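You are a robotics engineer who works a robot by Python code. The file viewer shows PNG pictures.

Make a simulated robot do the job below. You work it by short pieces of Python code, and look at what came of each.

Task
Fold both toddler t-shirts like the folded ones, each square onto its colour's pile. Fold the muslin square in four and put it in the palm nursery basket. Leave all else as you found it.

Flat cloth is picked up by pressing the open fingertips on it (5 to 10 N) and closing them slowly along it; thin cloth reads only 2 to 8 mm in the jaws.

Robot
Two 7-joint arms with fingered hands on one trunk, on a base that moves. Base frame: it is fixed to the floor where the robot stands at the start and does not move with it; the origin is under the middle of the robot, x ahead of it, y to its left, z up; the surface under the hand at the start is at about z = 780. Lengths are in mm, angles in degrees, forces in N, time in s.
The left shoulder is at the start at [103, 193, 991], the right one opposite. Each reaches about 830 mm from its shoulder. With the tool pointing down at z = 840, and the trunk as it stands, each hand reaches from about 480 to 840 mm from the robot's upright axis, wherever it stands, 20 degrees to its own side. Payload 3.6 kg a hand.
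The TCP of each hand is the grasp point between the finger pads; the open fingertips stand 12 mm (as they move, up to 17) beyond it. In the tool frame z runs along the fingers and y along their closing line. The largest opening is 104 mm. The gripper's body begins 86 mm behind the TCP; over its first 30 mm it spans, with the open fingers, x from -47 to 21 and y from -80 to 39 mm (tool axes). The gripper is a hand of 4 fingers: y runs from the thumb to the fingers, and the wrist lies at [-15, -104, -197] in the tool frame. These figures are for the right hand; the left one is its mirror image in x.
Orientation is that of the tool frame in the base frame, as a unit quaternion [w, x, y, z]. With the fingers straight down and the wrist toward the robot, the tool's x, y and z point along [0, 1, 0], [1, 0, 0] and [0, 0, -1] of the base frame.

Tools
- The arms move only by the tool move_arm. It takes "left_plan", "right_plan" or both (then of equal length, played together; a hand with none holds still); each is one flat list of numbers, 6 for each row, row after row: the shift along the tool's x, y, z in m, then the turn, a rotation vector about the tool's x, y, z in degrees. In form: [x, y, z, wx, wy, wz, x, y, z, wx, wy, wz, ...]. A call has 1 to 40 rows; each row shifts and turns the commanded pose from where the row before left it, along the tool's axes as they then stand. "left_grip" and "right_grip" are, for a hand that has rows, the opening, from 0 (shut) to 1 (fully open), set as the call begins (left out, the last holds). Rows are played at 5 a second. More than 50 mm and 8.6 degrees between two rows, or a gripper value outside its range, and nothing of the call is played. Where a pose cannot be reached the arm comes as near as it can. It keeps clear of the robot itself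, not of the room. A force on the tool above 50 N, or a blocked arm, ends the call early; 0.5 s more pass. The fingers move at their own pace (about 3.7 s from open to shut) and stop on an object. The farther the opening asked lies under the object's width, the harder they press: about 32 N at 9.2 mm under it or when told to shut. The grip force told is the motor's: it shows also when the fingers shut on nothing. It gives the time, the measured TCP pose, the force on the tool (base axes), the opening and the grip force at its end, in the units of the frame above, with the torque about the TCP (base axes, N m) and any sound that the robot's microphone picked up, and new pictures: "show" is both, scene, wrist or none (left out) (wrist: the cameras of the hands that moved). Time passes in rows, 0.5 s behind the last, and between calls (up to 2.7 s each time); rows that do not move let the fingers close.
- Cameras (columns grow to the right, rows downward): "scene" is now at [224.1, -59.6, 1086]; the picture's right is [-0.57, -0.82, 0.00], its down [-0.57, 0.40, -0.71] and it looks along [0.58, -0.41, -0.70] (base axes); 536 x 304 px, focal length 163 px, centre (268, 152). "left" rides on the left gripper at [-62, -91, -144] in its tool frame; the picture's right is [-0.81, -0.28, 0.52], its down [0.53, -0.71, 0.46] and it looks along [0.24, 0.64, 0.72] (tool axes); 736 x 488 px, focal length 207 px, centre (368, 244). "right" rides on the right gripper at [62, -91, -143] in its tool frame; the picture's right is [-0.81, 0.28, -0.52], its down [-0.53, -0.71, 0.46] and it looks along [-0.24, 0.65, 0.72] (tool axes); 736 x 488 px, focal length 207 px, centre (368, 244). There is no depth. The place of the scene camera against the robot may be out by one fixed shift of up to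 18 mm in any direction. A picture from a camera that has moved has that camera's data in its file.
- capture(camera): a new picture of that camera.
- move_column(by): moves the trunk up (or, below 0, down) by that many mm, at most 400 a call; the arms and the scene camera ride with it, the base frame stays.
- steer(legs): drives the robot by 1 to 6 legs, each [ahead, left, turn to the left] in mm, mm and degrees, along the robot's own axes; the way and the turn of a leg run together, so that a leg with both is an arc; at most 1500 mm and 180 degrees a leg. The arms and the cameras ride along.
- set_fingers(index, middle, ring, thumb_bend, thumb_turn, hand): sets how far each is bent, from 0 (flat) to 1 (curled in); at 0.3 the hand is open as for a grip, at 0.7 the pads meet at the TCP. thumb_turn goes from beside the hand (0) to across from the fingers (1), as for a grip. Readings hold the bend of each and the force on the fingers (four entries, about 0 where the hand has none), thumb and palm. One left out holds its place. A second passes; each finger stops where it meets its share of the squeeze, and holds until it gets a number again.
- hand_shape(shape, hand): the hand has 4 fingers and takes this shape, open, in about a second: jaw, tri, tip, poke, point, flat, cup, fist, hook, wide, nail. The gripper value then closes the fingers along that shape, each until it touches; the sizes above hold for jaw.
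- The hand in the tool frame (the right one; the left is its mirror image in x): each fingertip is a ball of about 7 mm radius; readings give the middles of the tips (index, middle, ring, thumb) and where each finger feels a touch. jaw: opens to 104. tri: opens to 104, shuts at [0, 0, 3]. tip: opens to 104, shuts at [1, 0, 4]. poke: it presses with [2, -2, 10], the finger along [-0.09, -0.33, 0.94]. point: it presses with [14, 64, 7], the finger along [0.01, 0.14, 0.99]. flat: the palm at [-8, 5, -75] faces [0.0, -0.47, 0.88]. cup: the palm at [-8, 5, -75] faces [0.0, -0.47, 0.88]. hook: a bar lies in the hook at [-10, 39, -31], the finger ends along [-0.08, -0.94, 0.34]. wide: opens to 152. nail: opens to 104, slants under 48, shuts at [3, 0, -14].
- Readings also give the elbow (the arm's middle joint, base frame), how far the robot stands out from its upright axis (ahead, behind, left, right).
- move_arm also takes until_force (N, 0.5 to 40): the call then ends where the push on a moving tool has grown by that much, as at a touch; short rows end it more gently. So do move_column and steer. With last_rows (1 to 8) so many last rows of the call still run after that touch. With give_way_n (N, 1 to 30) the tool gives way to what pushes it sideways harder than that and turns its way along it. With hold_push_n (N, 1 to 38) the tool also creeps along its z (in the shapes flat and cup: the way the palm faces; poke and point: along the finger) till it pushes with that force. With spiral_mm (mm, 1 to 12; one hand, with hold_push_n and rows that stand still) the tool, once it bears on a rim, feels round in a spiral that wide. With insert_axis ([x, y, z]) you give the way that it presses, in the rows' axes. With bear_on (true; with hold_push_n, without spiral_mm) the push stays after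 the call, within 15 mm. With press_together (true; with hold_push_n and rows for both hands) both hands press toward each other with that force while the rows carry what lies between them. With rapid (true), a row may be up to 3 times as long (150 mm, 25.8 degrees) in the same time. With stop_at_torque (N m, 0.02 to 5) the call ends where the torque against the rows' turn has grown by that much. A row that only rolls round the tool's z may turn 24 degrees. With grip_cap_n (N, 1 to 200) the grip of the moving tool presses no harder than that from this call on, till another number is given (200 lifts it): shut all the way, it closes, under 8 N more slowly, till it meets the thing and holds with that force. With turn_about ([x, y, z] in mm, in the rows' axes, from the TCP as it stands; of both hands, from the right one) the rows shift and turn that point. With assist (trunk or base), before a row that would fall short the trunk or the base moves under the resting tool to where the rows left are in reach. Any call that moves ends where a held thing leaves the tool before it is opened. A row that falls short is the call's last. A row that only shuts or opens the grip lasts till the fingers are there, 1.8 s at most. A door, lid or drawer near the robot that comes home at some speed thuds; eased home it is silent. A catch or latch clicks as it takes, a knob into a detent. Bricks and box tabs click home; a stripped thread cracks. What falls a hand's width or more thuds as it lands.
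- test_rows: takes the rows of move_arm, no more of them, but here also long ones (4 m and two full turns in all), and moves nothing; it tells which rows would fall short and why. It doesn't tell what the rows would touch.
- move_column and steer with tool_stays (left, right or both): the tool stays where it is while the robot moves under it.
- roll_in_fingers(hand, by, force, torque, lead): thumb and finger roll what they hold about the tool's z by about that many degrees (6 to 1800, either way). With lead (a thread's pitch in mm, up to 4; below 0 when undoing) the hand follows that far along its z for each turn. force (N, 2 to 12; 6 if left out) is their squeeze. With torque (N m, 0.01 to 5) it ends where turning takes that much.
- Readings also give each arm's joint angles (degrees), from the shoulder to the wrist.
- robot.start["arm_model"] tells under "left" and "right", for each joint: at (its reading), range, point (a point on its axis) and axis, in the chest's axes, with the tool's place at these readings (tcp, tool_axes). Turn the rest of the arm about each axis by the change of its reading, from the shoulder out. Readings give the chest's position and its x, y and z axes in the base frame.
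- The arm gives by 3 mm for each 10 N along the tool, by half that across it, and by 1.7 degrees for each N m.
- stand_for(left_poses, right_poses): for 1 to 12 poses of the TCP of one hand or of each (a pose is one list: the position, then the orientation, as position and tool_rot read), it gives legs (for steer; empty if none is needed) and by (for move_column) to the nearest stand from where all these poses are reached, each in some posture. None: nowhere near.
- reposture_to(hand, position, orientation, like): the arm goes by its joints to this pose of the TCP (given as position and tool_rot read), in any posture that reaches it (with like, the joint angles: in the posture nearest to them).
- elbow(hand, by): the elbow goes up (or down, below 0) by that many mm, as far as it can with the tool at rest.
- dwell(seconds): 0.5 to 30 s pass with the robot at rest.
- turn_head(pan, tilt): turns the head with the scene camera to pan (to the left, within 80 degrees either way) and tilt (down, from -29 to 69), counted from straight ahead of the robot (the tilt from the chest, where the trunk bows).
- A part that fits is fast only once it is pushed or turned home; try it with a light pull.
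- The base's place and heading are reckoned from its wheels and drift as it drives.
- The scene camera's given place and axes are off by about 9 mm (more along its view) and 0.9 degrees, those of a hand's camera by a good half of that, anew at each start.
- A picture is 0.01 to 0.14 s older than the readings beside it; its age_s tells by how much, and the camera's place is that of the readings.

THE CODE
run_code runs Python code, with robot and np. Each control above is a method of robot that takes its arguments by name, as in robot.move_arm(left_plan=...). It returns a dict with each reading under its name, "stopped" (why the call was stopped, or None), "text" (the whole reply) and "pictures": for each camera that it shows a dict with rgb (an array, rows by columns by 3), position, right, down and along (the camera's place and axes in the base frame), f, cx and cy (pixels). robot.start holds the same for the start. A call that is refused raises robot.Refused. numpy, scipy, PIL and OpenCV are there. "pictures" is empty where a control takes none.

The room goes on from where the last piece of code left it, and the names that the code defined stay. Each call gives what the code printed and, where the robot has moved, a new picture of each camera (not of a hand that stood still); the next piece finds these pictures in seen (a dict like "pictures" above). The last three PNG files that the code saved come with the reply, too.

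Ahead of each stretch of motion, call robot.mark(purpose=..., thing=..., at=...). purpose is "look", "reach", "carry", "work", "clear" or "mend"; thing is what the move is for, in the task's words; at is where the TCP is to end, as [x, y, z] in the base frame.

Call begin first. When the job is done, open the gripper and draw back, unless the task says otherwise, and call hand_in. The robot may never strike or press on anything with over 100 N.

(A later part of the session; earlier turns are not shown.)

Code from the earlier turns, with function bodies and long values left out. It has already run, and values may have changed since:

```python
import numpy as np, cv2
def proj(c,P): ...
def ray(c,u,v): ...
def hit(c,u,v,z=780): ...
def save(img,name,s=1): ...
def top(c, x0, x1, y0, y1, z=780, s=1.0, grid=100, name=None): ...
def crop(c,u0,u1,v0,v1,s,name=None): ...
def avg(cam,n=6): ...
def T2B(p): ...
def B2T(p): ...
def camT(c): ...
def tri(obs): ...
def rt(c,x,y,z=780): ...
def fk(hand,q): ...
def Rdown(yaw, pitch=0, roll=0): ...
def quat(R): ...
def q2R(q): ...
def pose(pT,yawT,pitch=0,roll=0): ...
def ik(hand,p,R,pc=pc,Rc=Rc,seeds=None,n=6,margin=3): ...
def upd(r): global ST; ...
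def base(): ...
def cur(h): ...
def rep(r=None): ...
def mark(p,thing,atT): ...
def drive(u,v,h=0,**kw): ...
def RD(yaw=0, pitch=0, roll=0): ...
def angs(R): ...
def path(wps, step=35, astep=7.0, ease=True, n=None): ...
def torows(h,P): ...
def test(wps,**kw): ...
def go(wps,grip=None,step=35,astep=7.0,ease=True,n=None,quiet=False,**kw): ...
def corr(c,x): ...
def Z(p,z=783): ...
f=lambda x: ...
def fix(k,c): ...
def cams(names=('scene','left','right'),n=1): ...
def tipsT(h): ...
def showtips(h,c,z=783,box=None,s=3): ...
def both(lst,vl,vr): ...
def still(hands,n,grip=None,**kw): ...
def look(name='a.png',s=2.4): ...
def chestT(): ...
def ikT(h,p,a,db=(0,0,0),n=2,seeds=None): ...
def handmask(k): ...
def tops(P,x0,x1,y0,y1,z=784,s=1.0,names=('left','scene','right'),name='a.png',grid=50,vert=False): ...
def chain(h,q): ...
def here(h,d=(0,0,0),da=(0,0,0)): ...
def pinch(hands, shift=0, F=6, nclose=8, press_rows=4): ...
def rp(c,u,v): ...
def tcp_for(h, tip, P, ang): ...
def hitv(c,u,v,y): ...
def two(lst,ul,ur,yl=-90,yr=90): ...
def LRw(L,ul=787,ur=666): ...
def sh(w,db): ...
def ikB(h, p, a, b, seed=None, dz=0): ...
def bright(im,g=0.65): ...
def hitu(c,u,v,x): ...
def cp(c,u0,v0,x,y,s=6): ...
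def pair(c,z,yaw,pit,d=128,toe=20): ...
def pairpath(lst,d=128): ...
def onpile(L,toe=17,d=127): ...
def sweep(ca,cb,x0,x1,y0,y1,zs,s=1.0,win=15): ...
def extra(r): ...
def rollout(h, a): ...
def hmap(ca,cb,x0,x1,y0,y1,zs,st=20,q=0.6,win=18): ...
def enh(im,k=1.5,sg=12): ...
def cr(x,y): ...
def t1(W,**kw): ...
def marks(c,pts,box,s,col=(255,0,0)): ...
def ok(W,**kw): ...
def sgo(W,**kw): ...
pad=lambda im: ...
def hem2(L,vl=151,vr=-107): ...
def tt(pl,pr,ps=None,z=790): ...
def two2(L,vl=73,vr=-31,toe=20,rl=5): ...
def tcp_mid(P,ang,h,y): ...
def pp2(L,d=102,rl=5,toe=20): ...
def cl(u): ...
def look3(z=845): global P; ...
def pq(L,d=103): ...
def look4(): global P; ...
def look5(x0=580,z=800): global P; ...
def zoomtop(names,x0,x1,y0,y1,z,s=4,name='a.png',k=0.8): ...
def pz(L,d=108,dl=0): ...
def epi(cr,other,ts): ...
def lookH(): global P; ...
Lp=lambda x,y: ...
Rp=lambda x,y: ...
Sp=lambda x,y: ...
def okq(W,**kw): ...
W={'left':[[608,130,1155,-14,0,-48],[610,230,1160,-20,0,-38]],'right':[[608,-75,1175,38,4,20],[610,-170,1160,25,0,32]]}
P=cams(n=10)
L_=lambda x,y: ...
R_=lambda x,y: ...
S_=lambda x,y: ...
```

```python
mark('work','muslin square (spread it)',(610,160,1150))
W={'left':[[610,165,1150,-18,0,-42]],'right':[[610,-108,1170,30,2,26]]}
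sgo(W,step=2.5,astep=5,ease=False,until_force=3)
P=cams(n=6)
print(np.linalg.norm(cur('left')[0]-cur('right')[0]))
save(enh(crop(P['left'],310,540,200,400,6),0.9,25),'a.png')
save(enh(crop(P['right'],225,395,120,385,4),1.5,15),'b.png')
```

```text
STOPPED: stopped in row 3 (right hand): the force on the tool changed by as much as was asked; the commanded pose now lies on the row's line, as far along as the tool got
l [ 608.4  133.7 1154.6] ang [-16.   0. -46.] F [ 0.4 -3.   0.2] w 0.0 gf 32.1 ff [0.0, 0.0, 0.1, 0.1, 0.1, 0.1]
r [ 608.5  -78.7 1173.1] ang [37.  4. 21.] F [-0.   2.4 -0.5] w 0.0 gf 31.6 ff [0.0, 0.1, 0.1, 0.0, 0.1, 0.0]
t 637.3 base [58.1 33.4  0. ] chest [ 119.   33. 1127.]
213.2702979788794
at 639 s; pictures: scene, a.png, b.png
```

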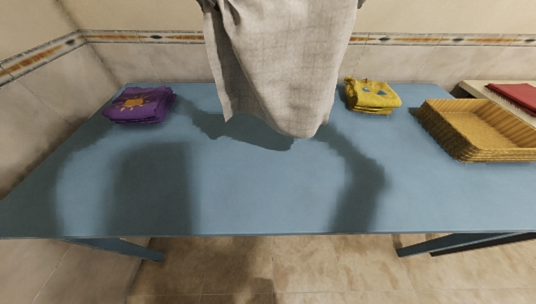

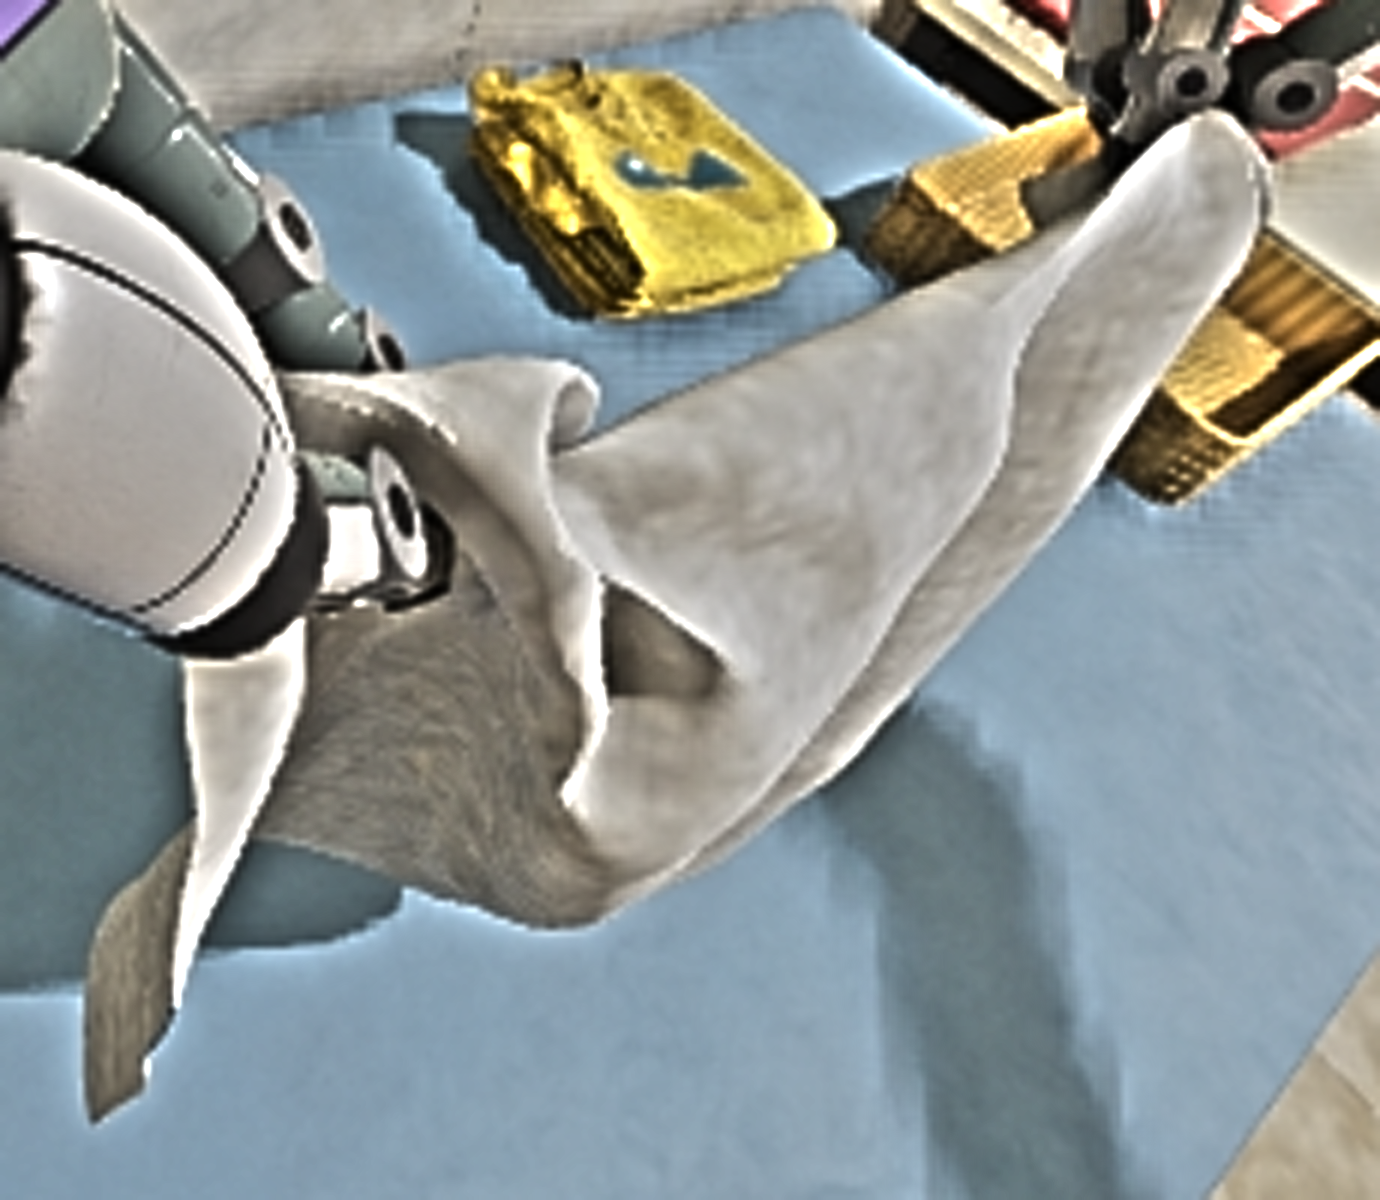

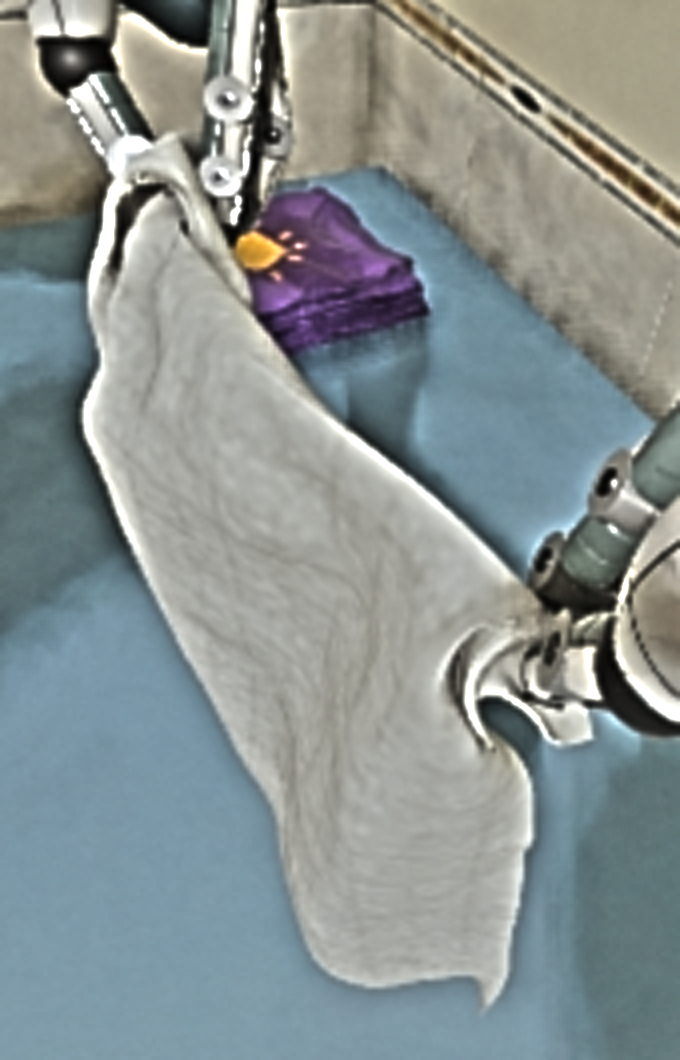

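```python
def LW(u,z,pit,rl,rr,du=22,dz=0,vl=122,vr=-82,tl=18,tr=25):
    return [u+du,vl,z+dz,-tl,pit,-rl],[u,vr,z,tr,pit,rr]
seq=[LW(700,1125,10,40,20,5,-18),LW(775,1060,18,35,20,5,-22),LW(765,1010,20,32,18,8,-20),LW(690,945,20,30,18,14,-14),LW(600,875,16,25,15,20,-8),LW(535,825,12,22,14,22,-2),LW(505,808,10,20,12,22,0)]
W={'left':[s[0] for s in seq],'right':[s[1] for s in seq]}
print(ok(W,step=22))
```

```text
True
at 639 s; pictures: scene
```

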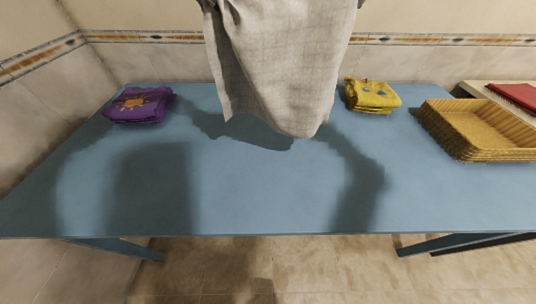

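```python
seq=[LW(700,1135,10,40,20,5,-18),LW(780,1075,18,35,20,5,-22),LW(752,1028,20,32,18,8,-22),LW(690,962,20,30,18,14,-16),LW(600,882,16,25,15,20,-8),LW(535,828,12,22,14,22,-2),LW(505,808,10,20,12,22,0)]
W={'left':[s[0] for s in seq],'right':[s[1] for s in seq]}
mark('carry','muslin square (lay it flat)',(505,-82,808))
sgo(W,step=22)
P=cams(n=6)
zoomtop(('left','scene','right'),440,840,-180,240,784,s=1.5)
```

```text
l [525.8 124.5 808.4] ang [-18.  10. -20.] F [ 0.6 -0.9  0.6] w 0.0 gf 32.5 ff [0.0, 0.0, 0.1, 0.0, 0.1, 0.0]
r [505.3 -82.7 808.2] ang [25. 10. 12.] F [-0.1  0.3  0.2] w 0.0 gf 32.1 ff [0.1, 0.1, 0.1, 0.0, 0.1, 0.0]
t 645.1 base [58.1 33.4  0. ] chest [ 119.   33. 1127.]
at 645 s; pictures: scene, right, left, a.png
```

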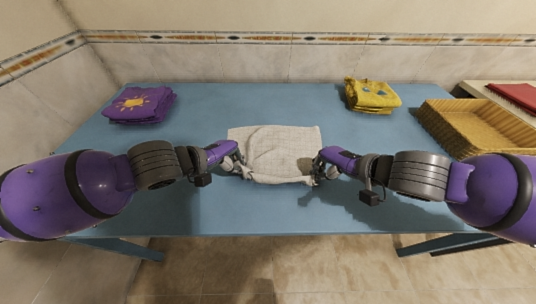

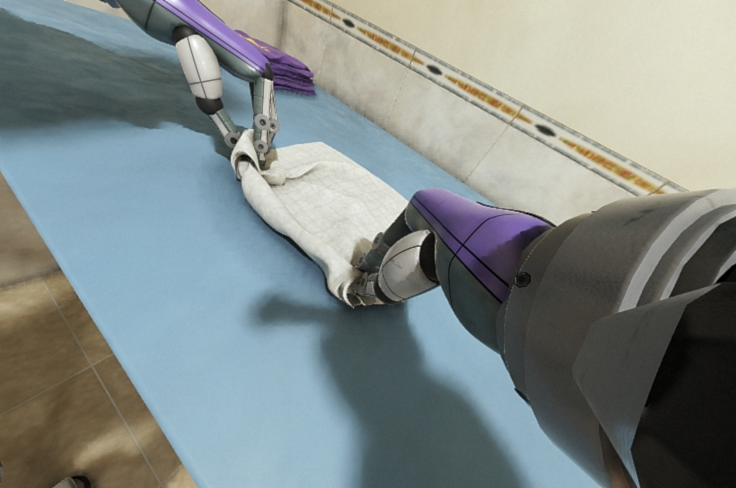

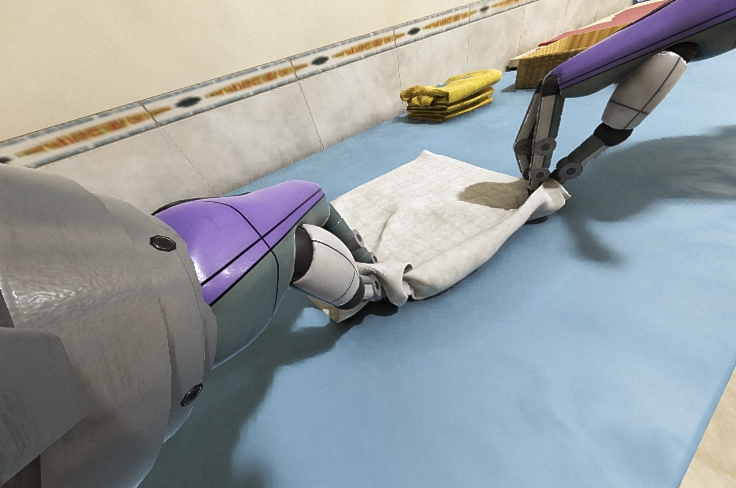

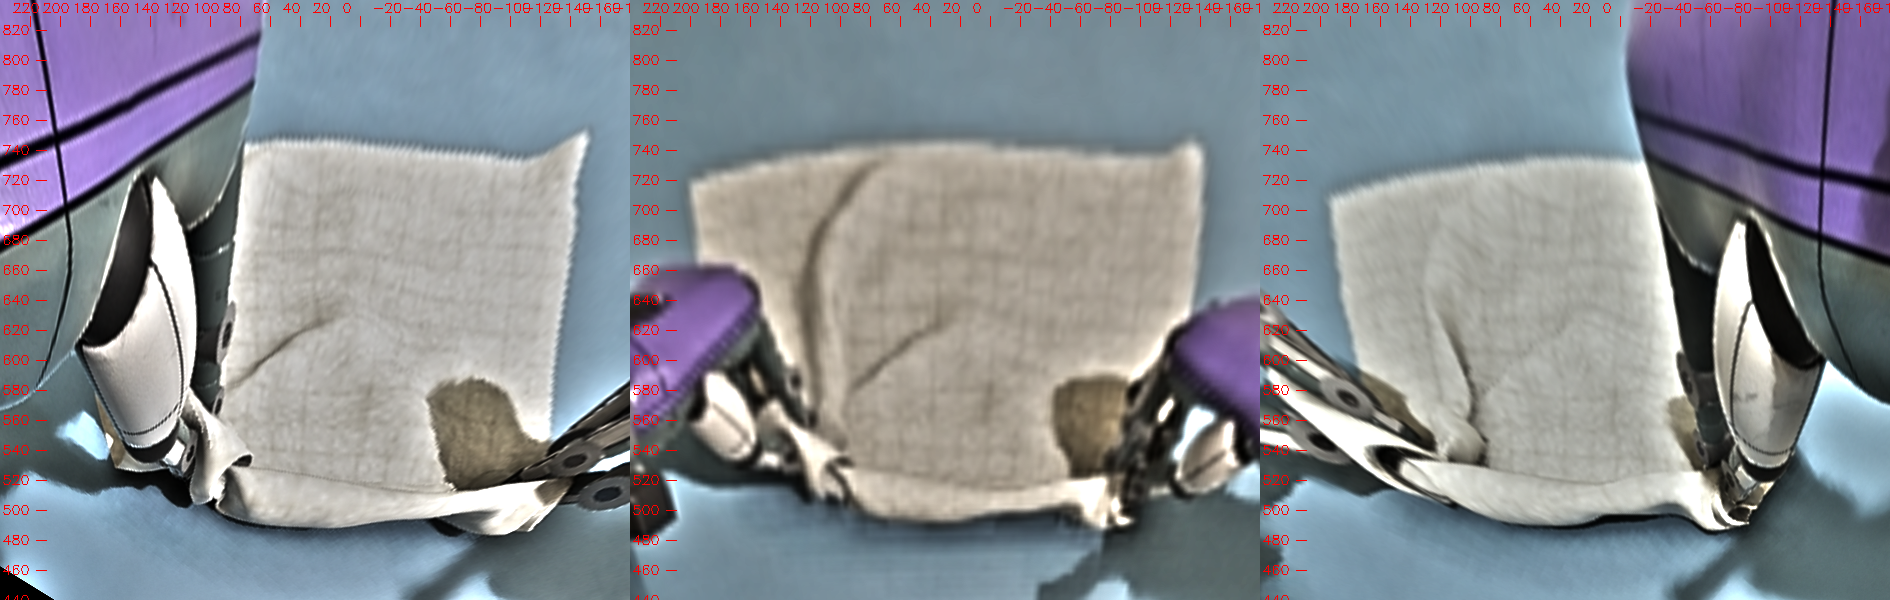

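```python
P=cams(n=10)
save(enh(crop(P['left'],300,600,140,340,6),0.9,25),'a.png')
save(enh(crop(P['right'],215,425,115,325,6),1.2,20),'b.png')
save(enh(crop(P['scene'],205,345,110,200,12),0.9,25),'c.png')
print(tipsT('left').round(),tipsT('right').round())
```

```text
[[530. 116. 807.]
 [532. 131. 800.]
 [535. 148. 798.]
 [518. 125. 804.]] [[ 507.  -73.  805.]
 [ 509.  -90.  805.]
 [ 517. -106.  801.]
 [ 503.  -85.  805.]]
at 645 s; pictures: a.png, b.png, c.png
```

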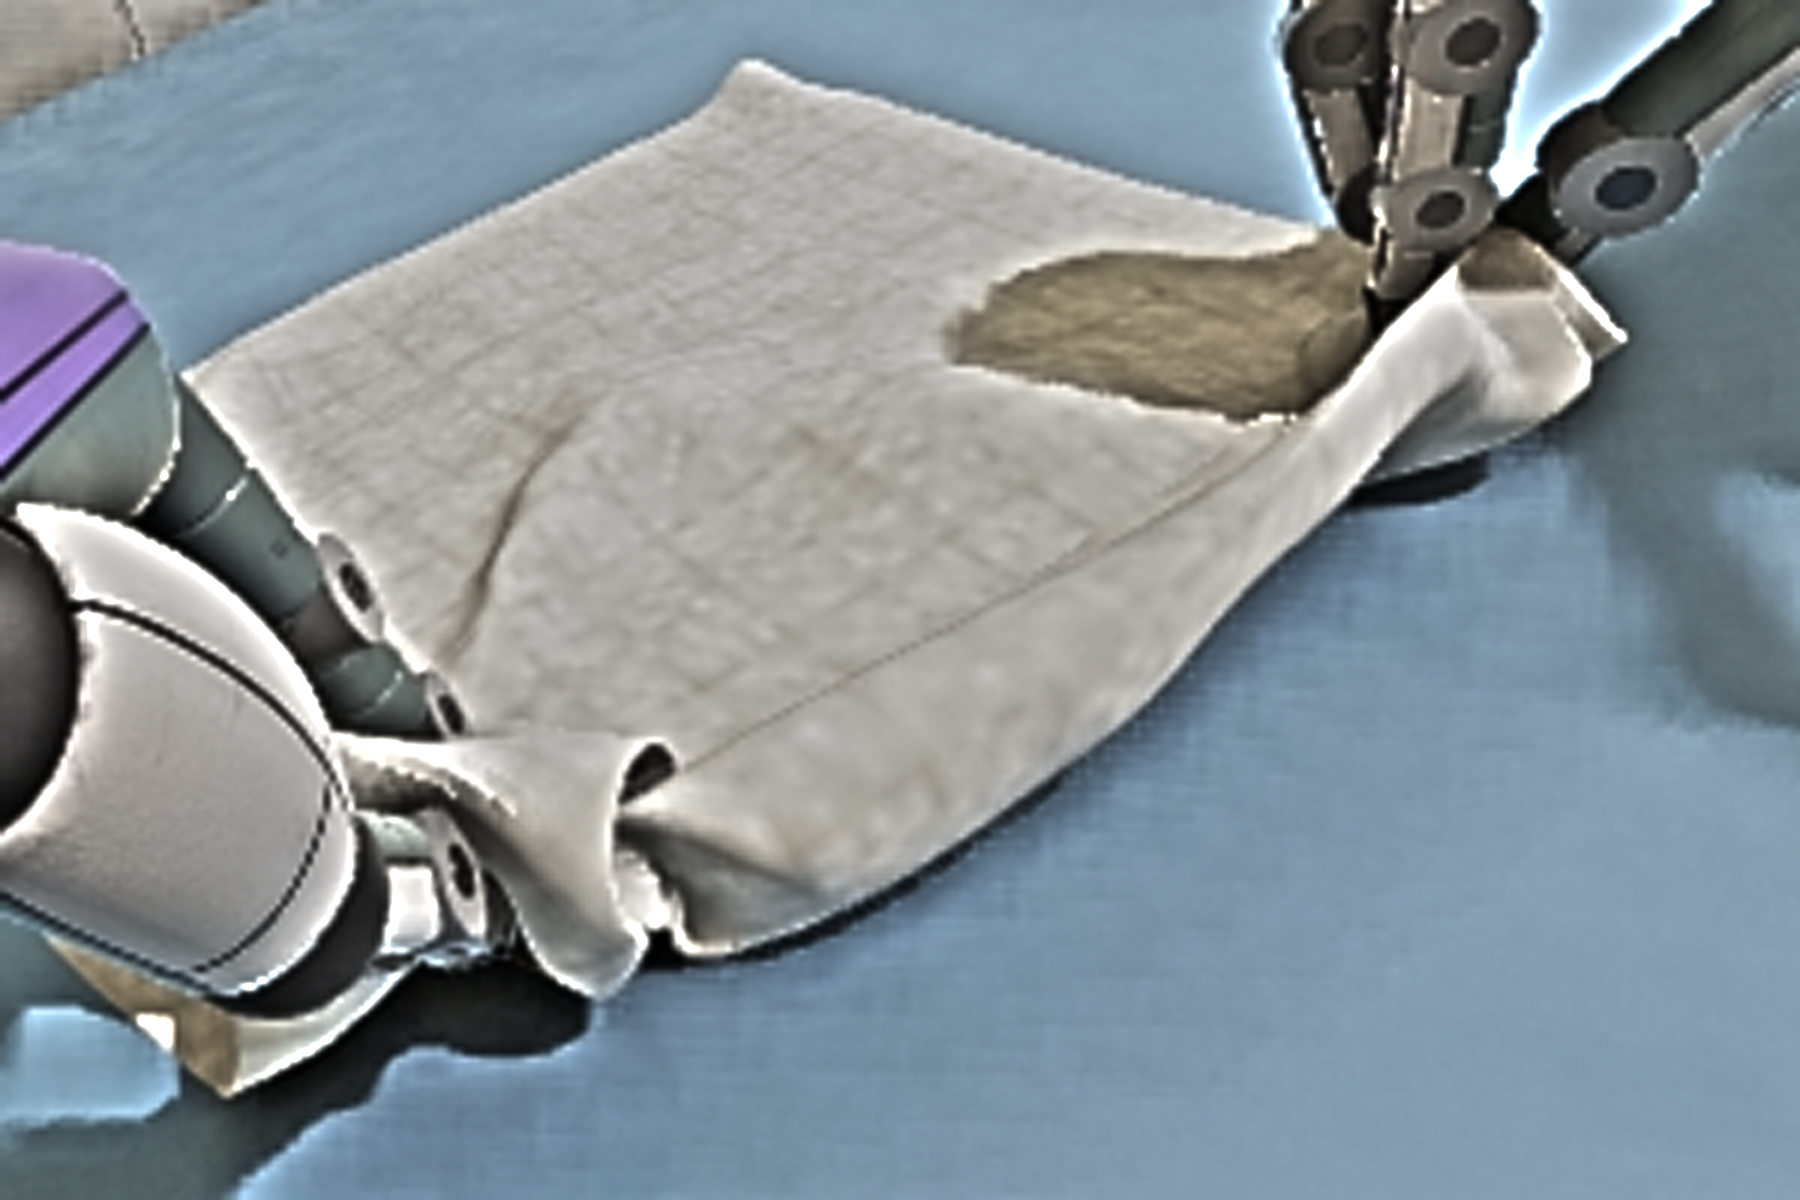

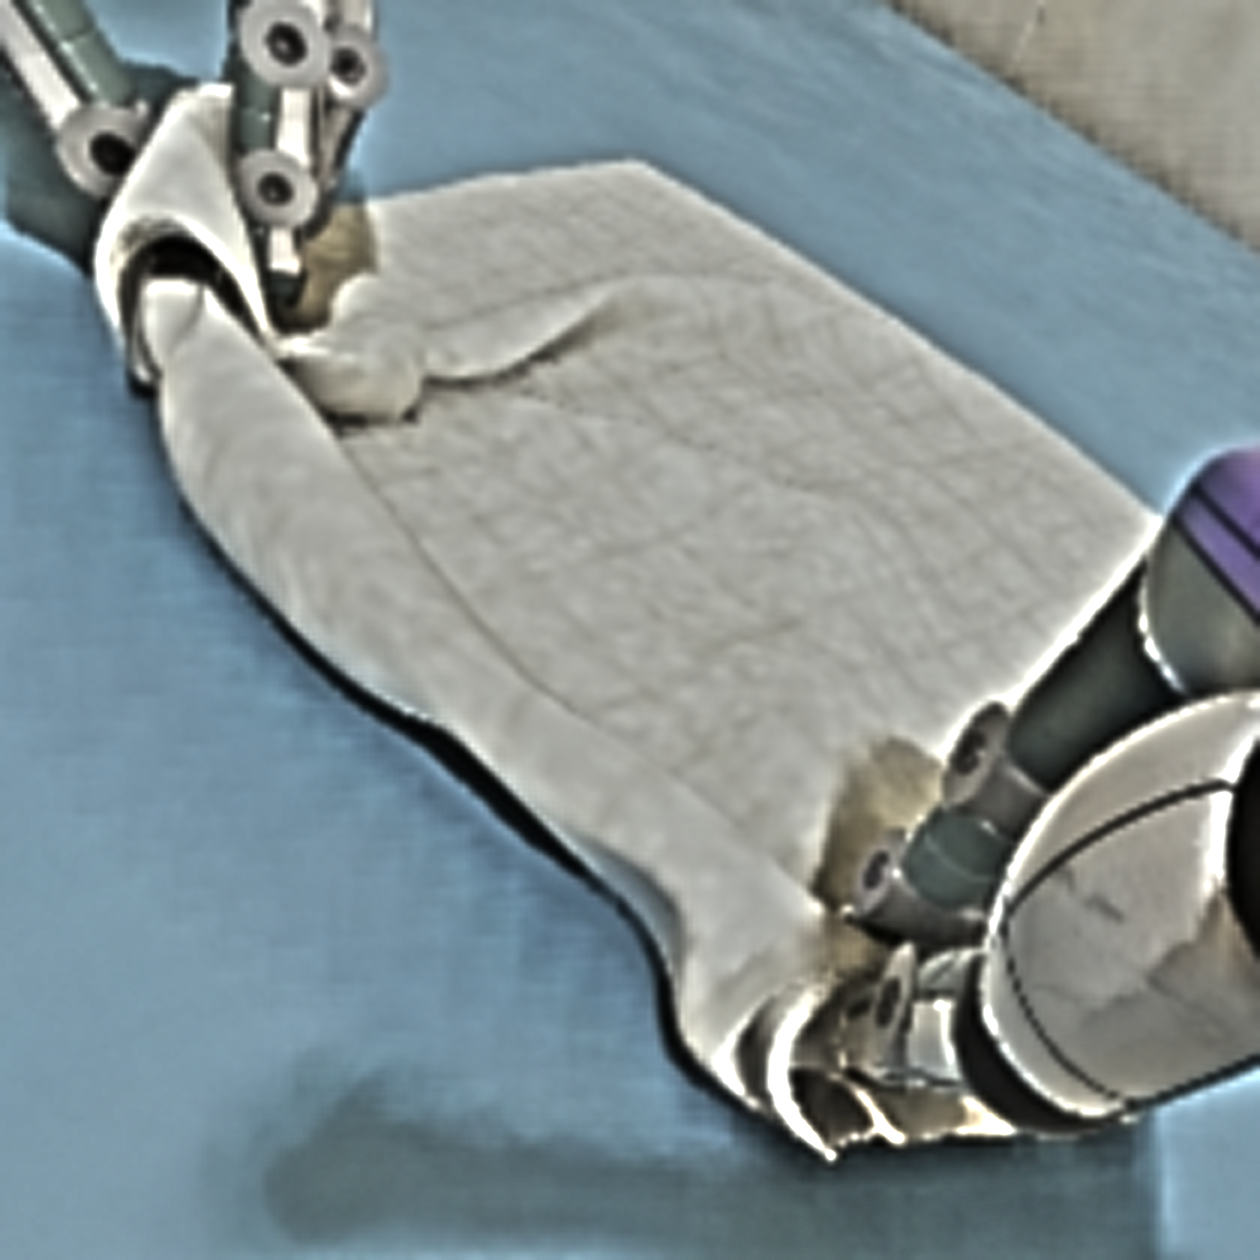

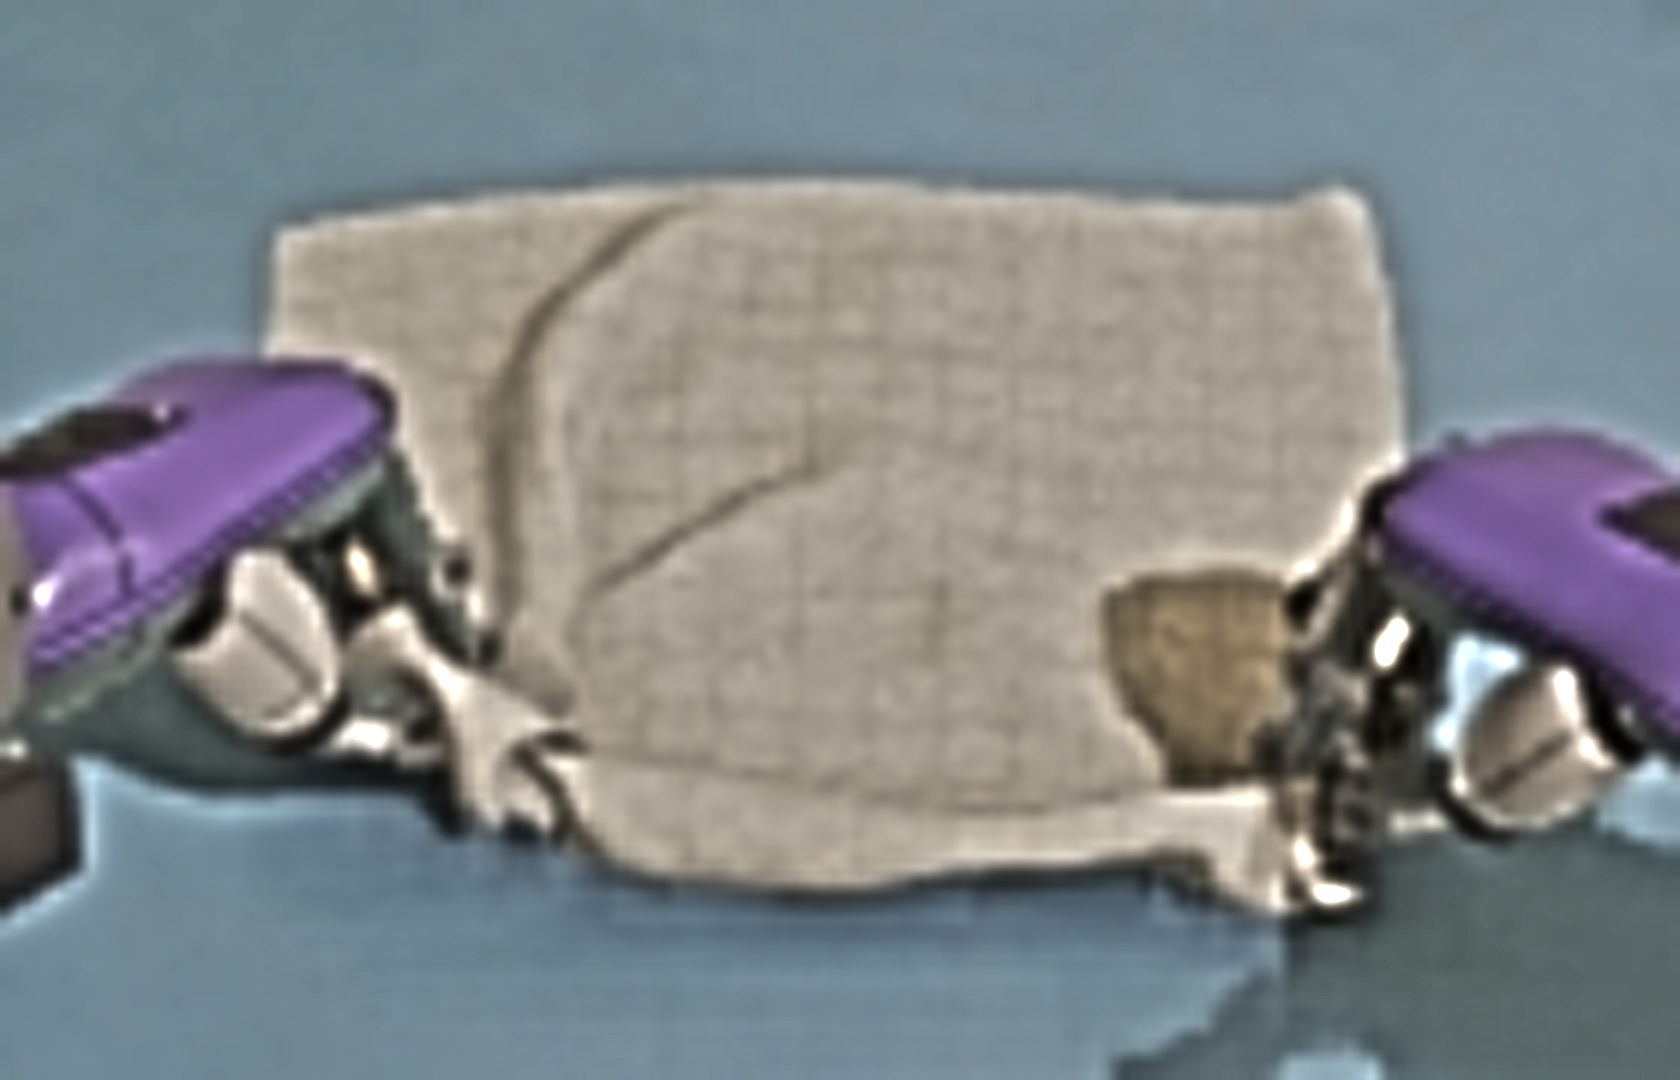

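```python
W={'left':[[516,130,804,-20,7,-16],[490,150,802,-24,3,-12],[468,172,815,-26,0,-10],[470,190,880,-24,0,-10]],
   'right':[[495,-87,802,26,7,10],[470,-103,800,28,2,8],[448,-122,812,28,-2,8],[455,-140,880,26,-2,10]]}
print(ok(W,step=9))
mark('clear','muslin square',(455,-140,880))
sgo(W,grip=0.3,step=9)
P=cams(n=8)
zoomtop(('left','scene','right'),380,780,-180,240,784,s=1.5)
save(enh(crop(P['scene'],195,355,110,220,10),0.9,25),'c.png')
```

```text
True
l [470.6 190.1 879.8] ang [-24.  -0. -10.] F [ 0.6 -0.5 -0.1] w 32.1 gf 0.1 ff [0.0, 0.0, 0.1, 0.0, 0.0, 0.0]
r [ 455.2 -139.7  880.1] ang [26. -2.  9.] F [ 0.1 -0.1  0.2] w 31.9 gf 0.1 ff [0.0, 0.0, 0.1, 0.1, 0.1, 0.0]
t 649.5 base [58.1 33.4  0. ] chest [ 119.   33. 1127.]
at 649 s; pictures: scene, right, left, a.png, c.png
```

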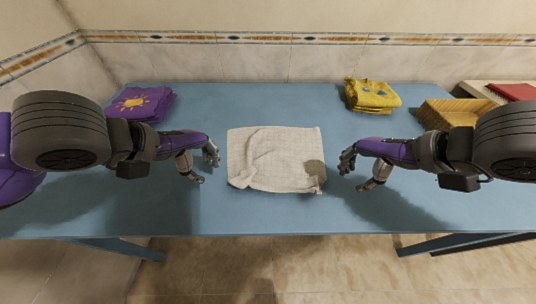

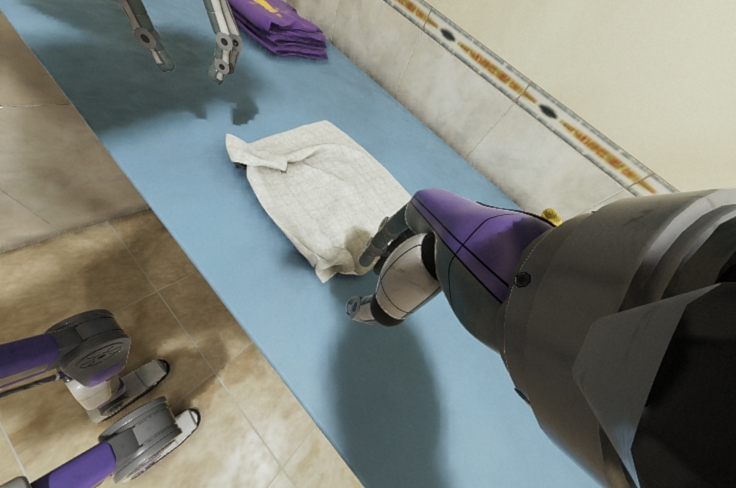

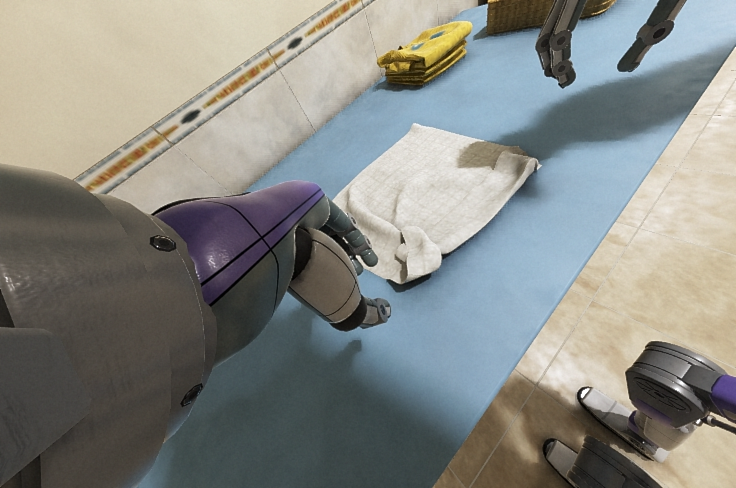

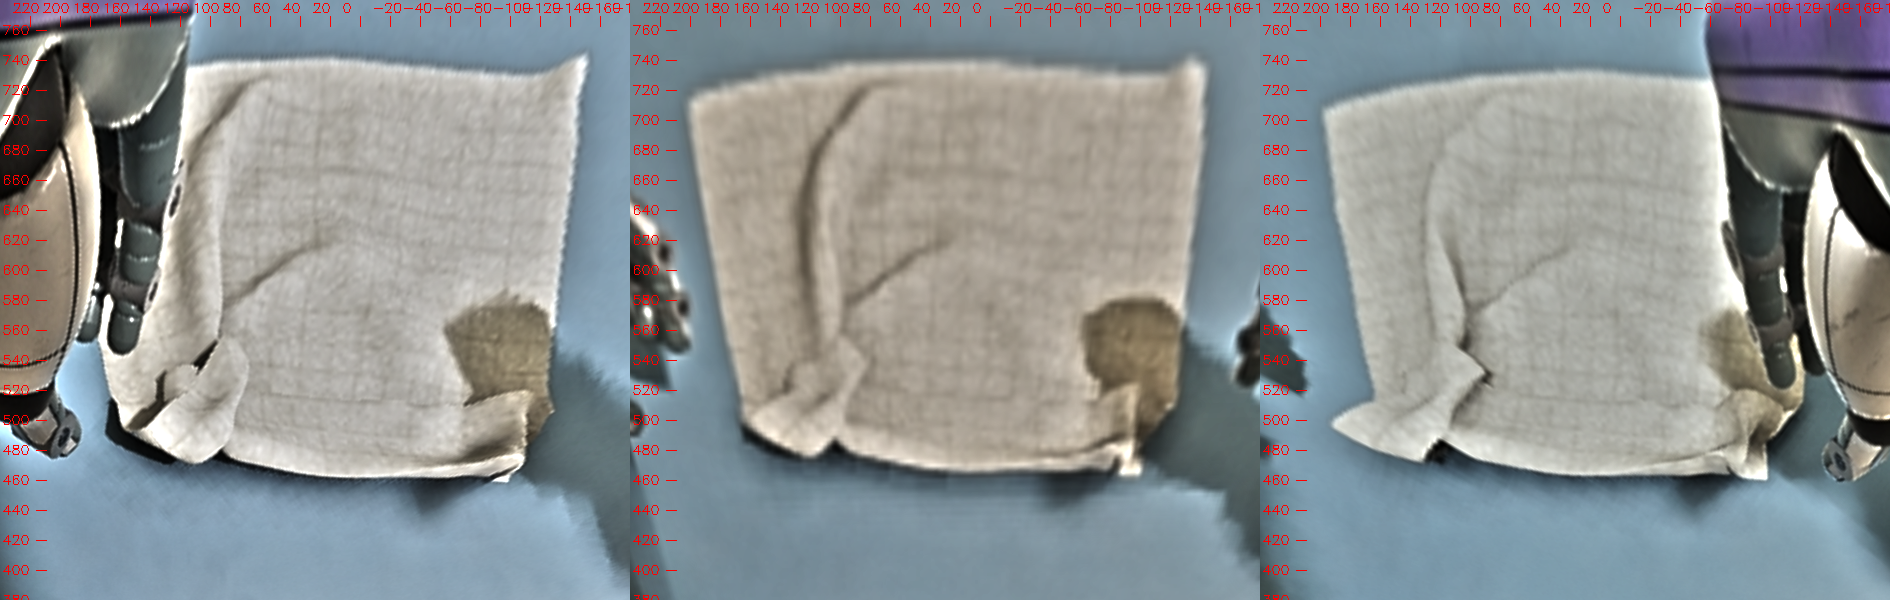

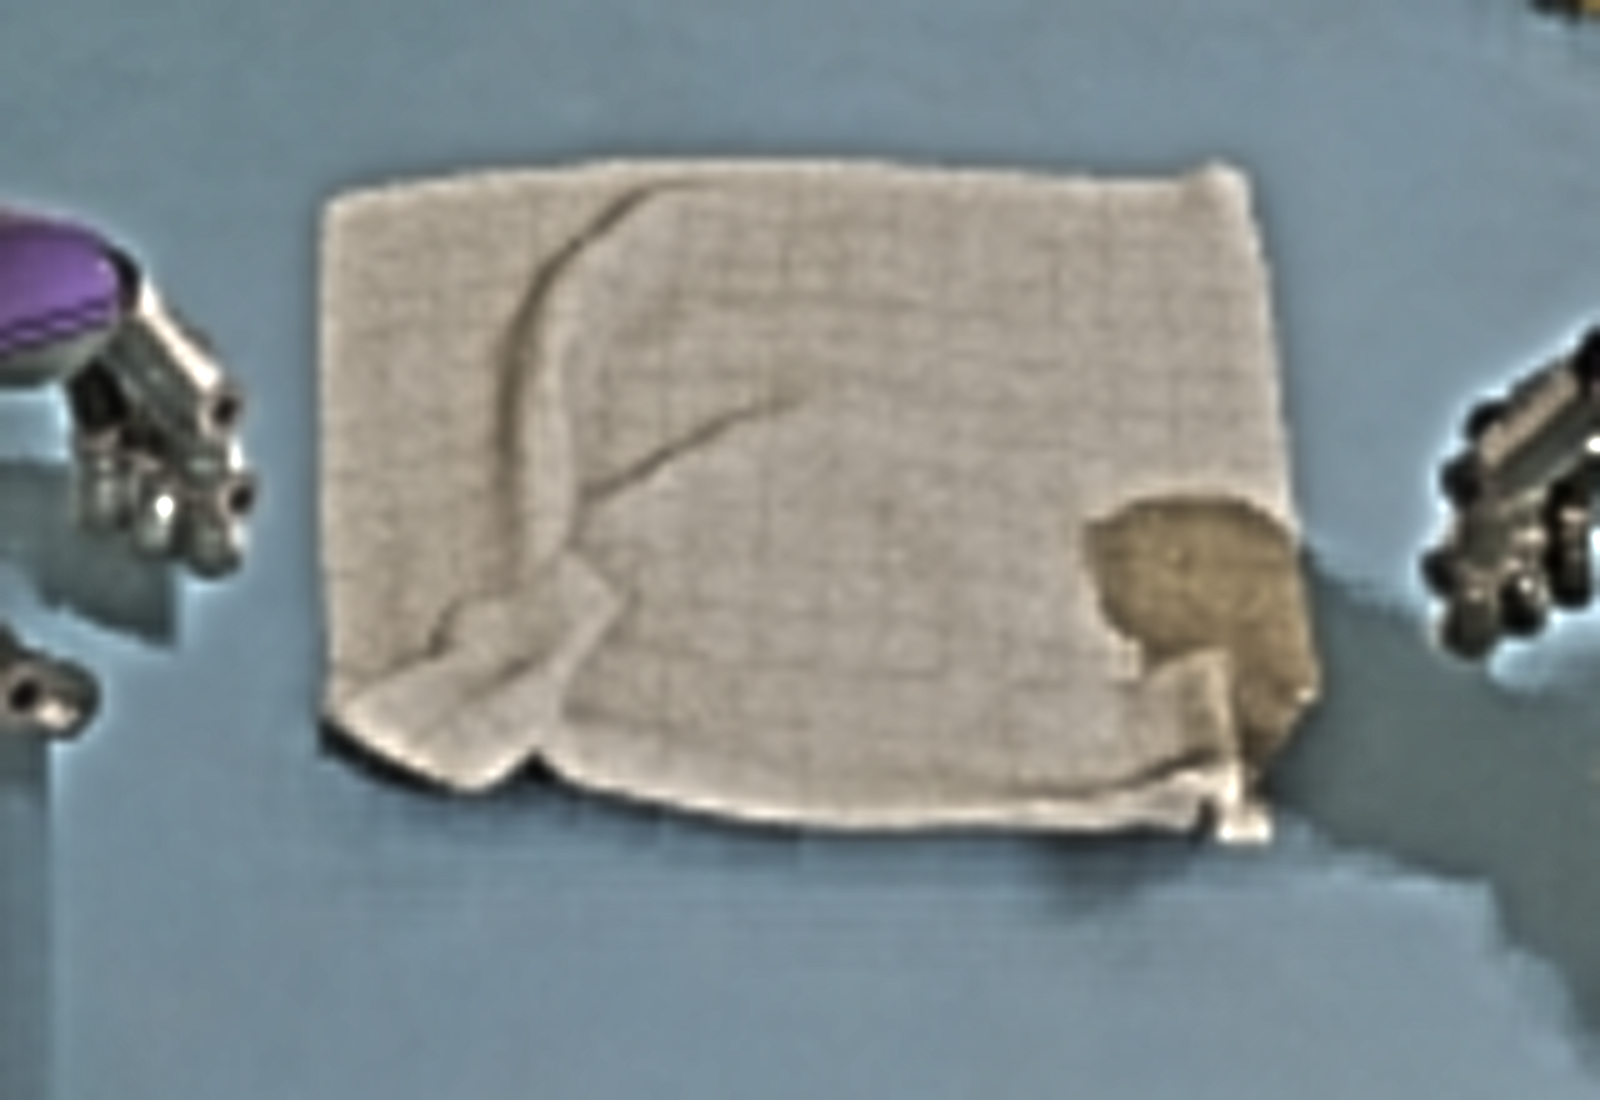

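```python
P=cams(n=12)
save(enh(crop(P['left'],360,470,205,305,12),1.2,35),'a.png')
x=enh(crop(P['right'],215,315,120,190,10),1.6,30);y=enh(crop(P['right'],290,390,215,295,10),1.6,30)
save(np.vstack([x,y]),'b.png')
save(enh(crop(P['left'],460,560,125,225,12),1.2,35),'c.png')
```

```text
at 649 s; pictures: a.png, b.png, c.png
```

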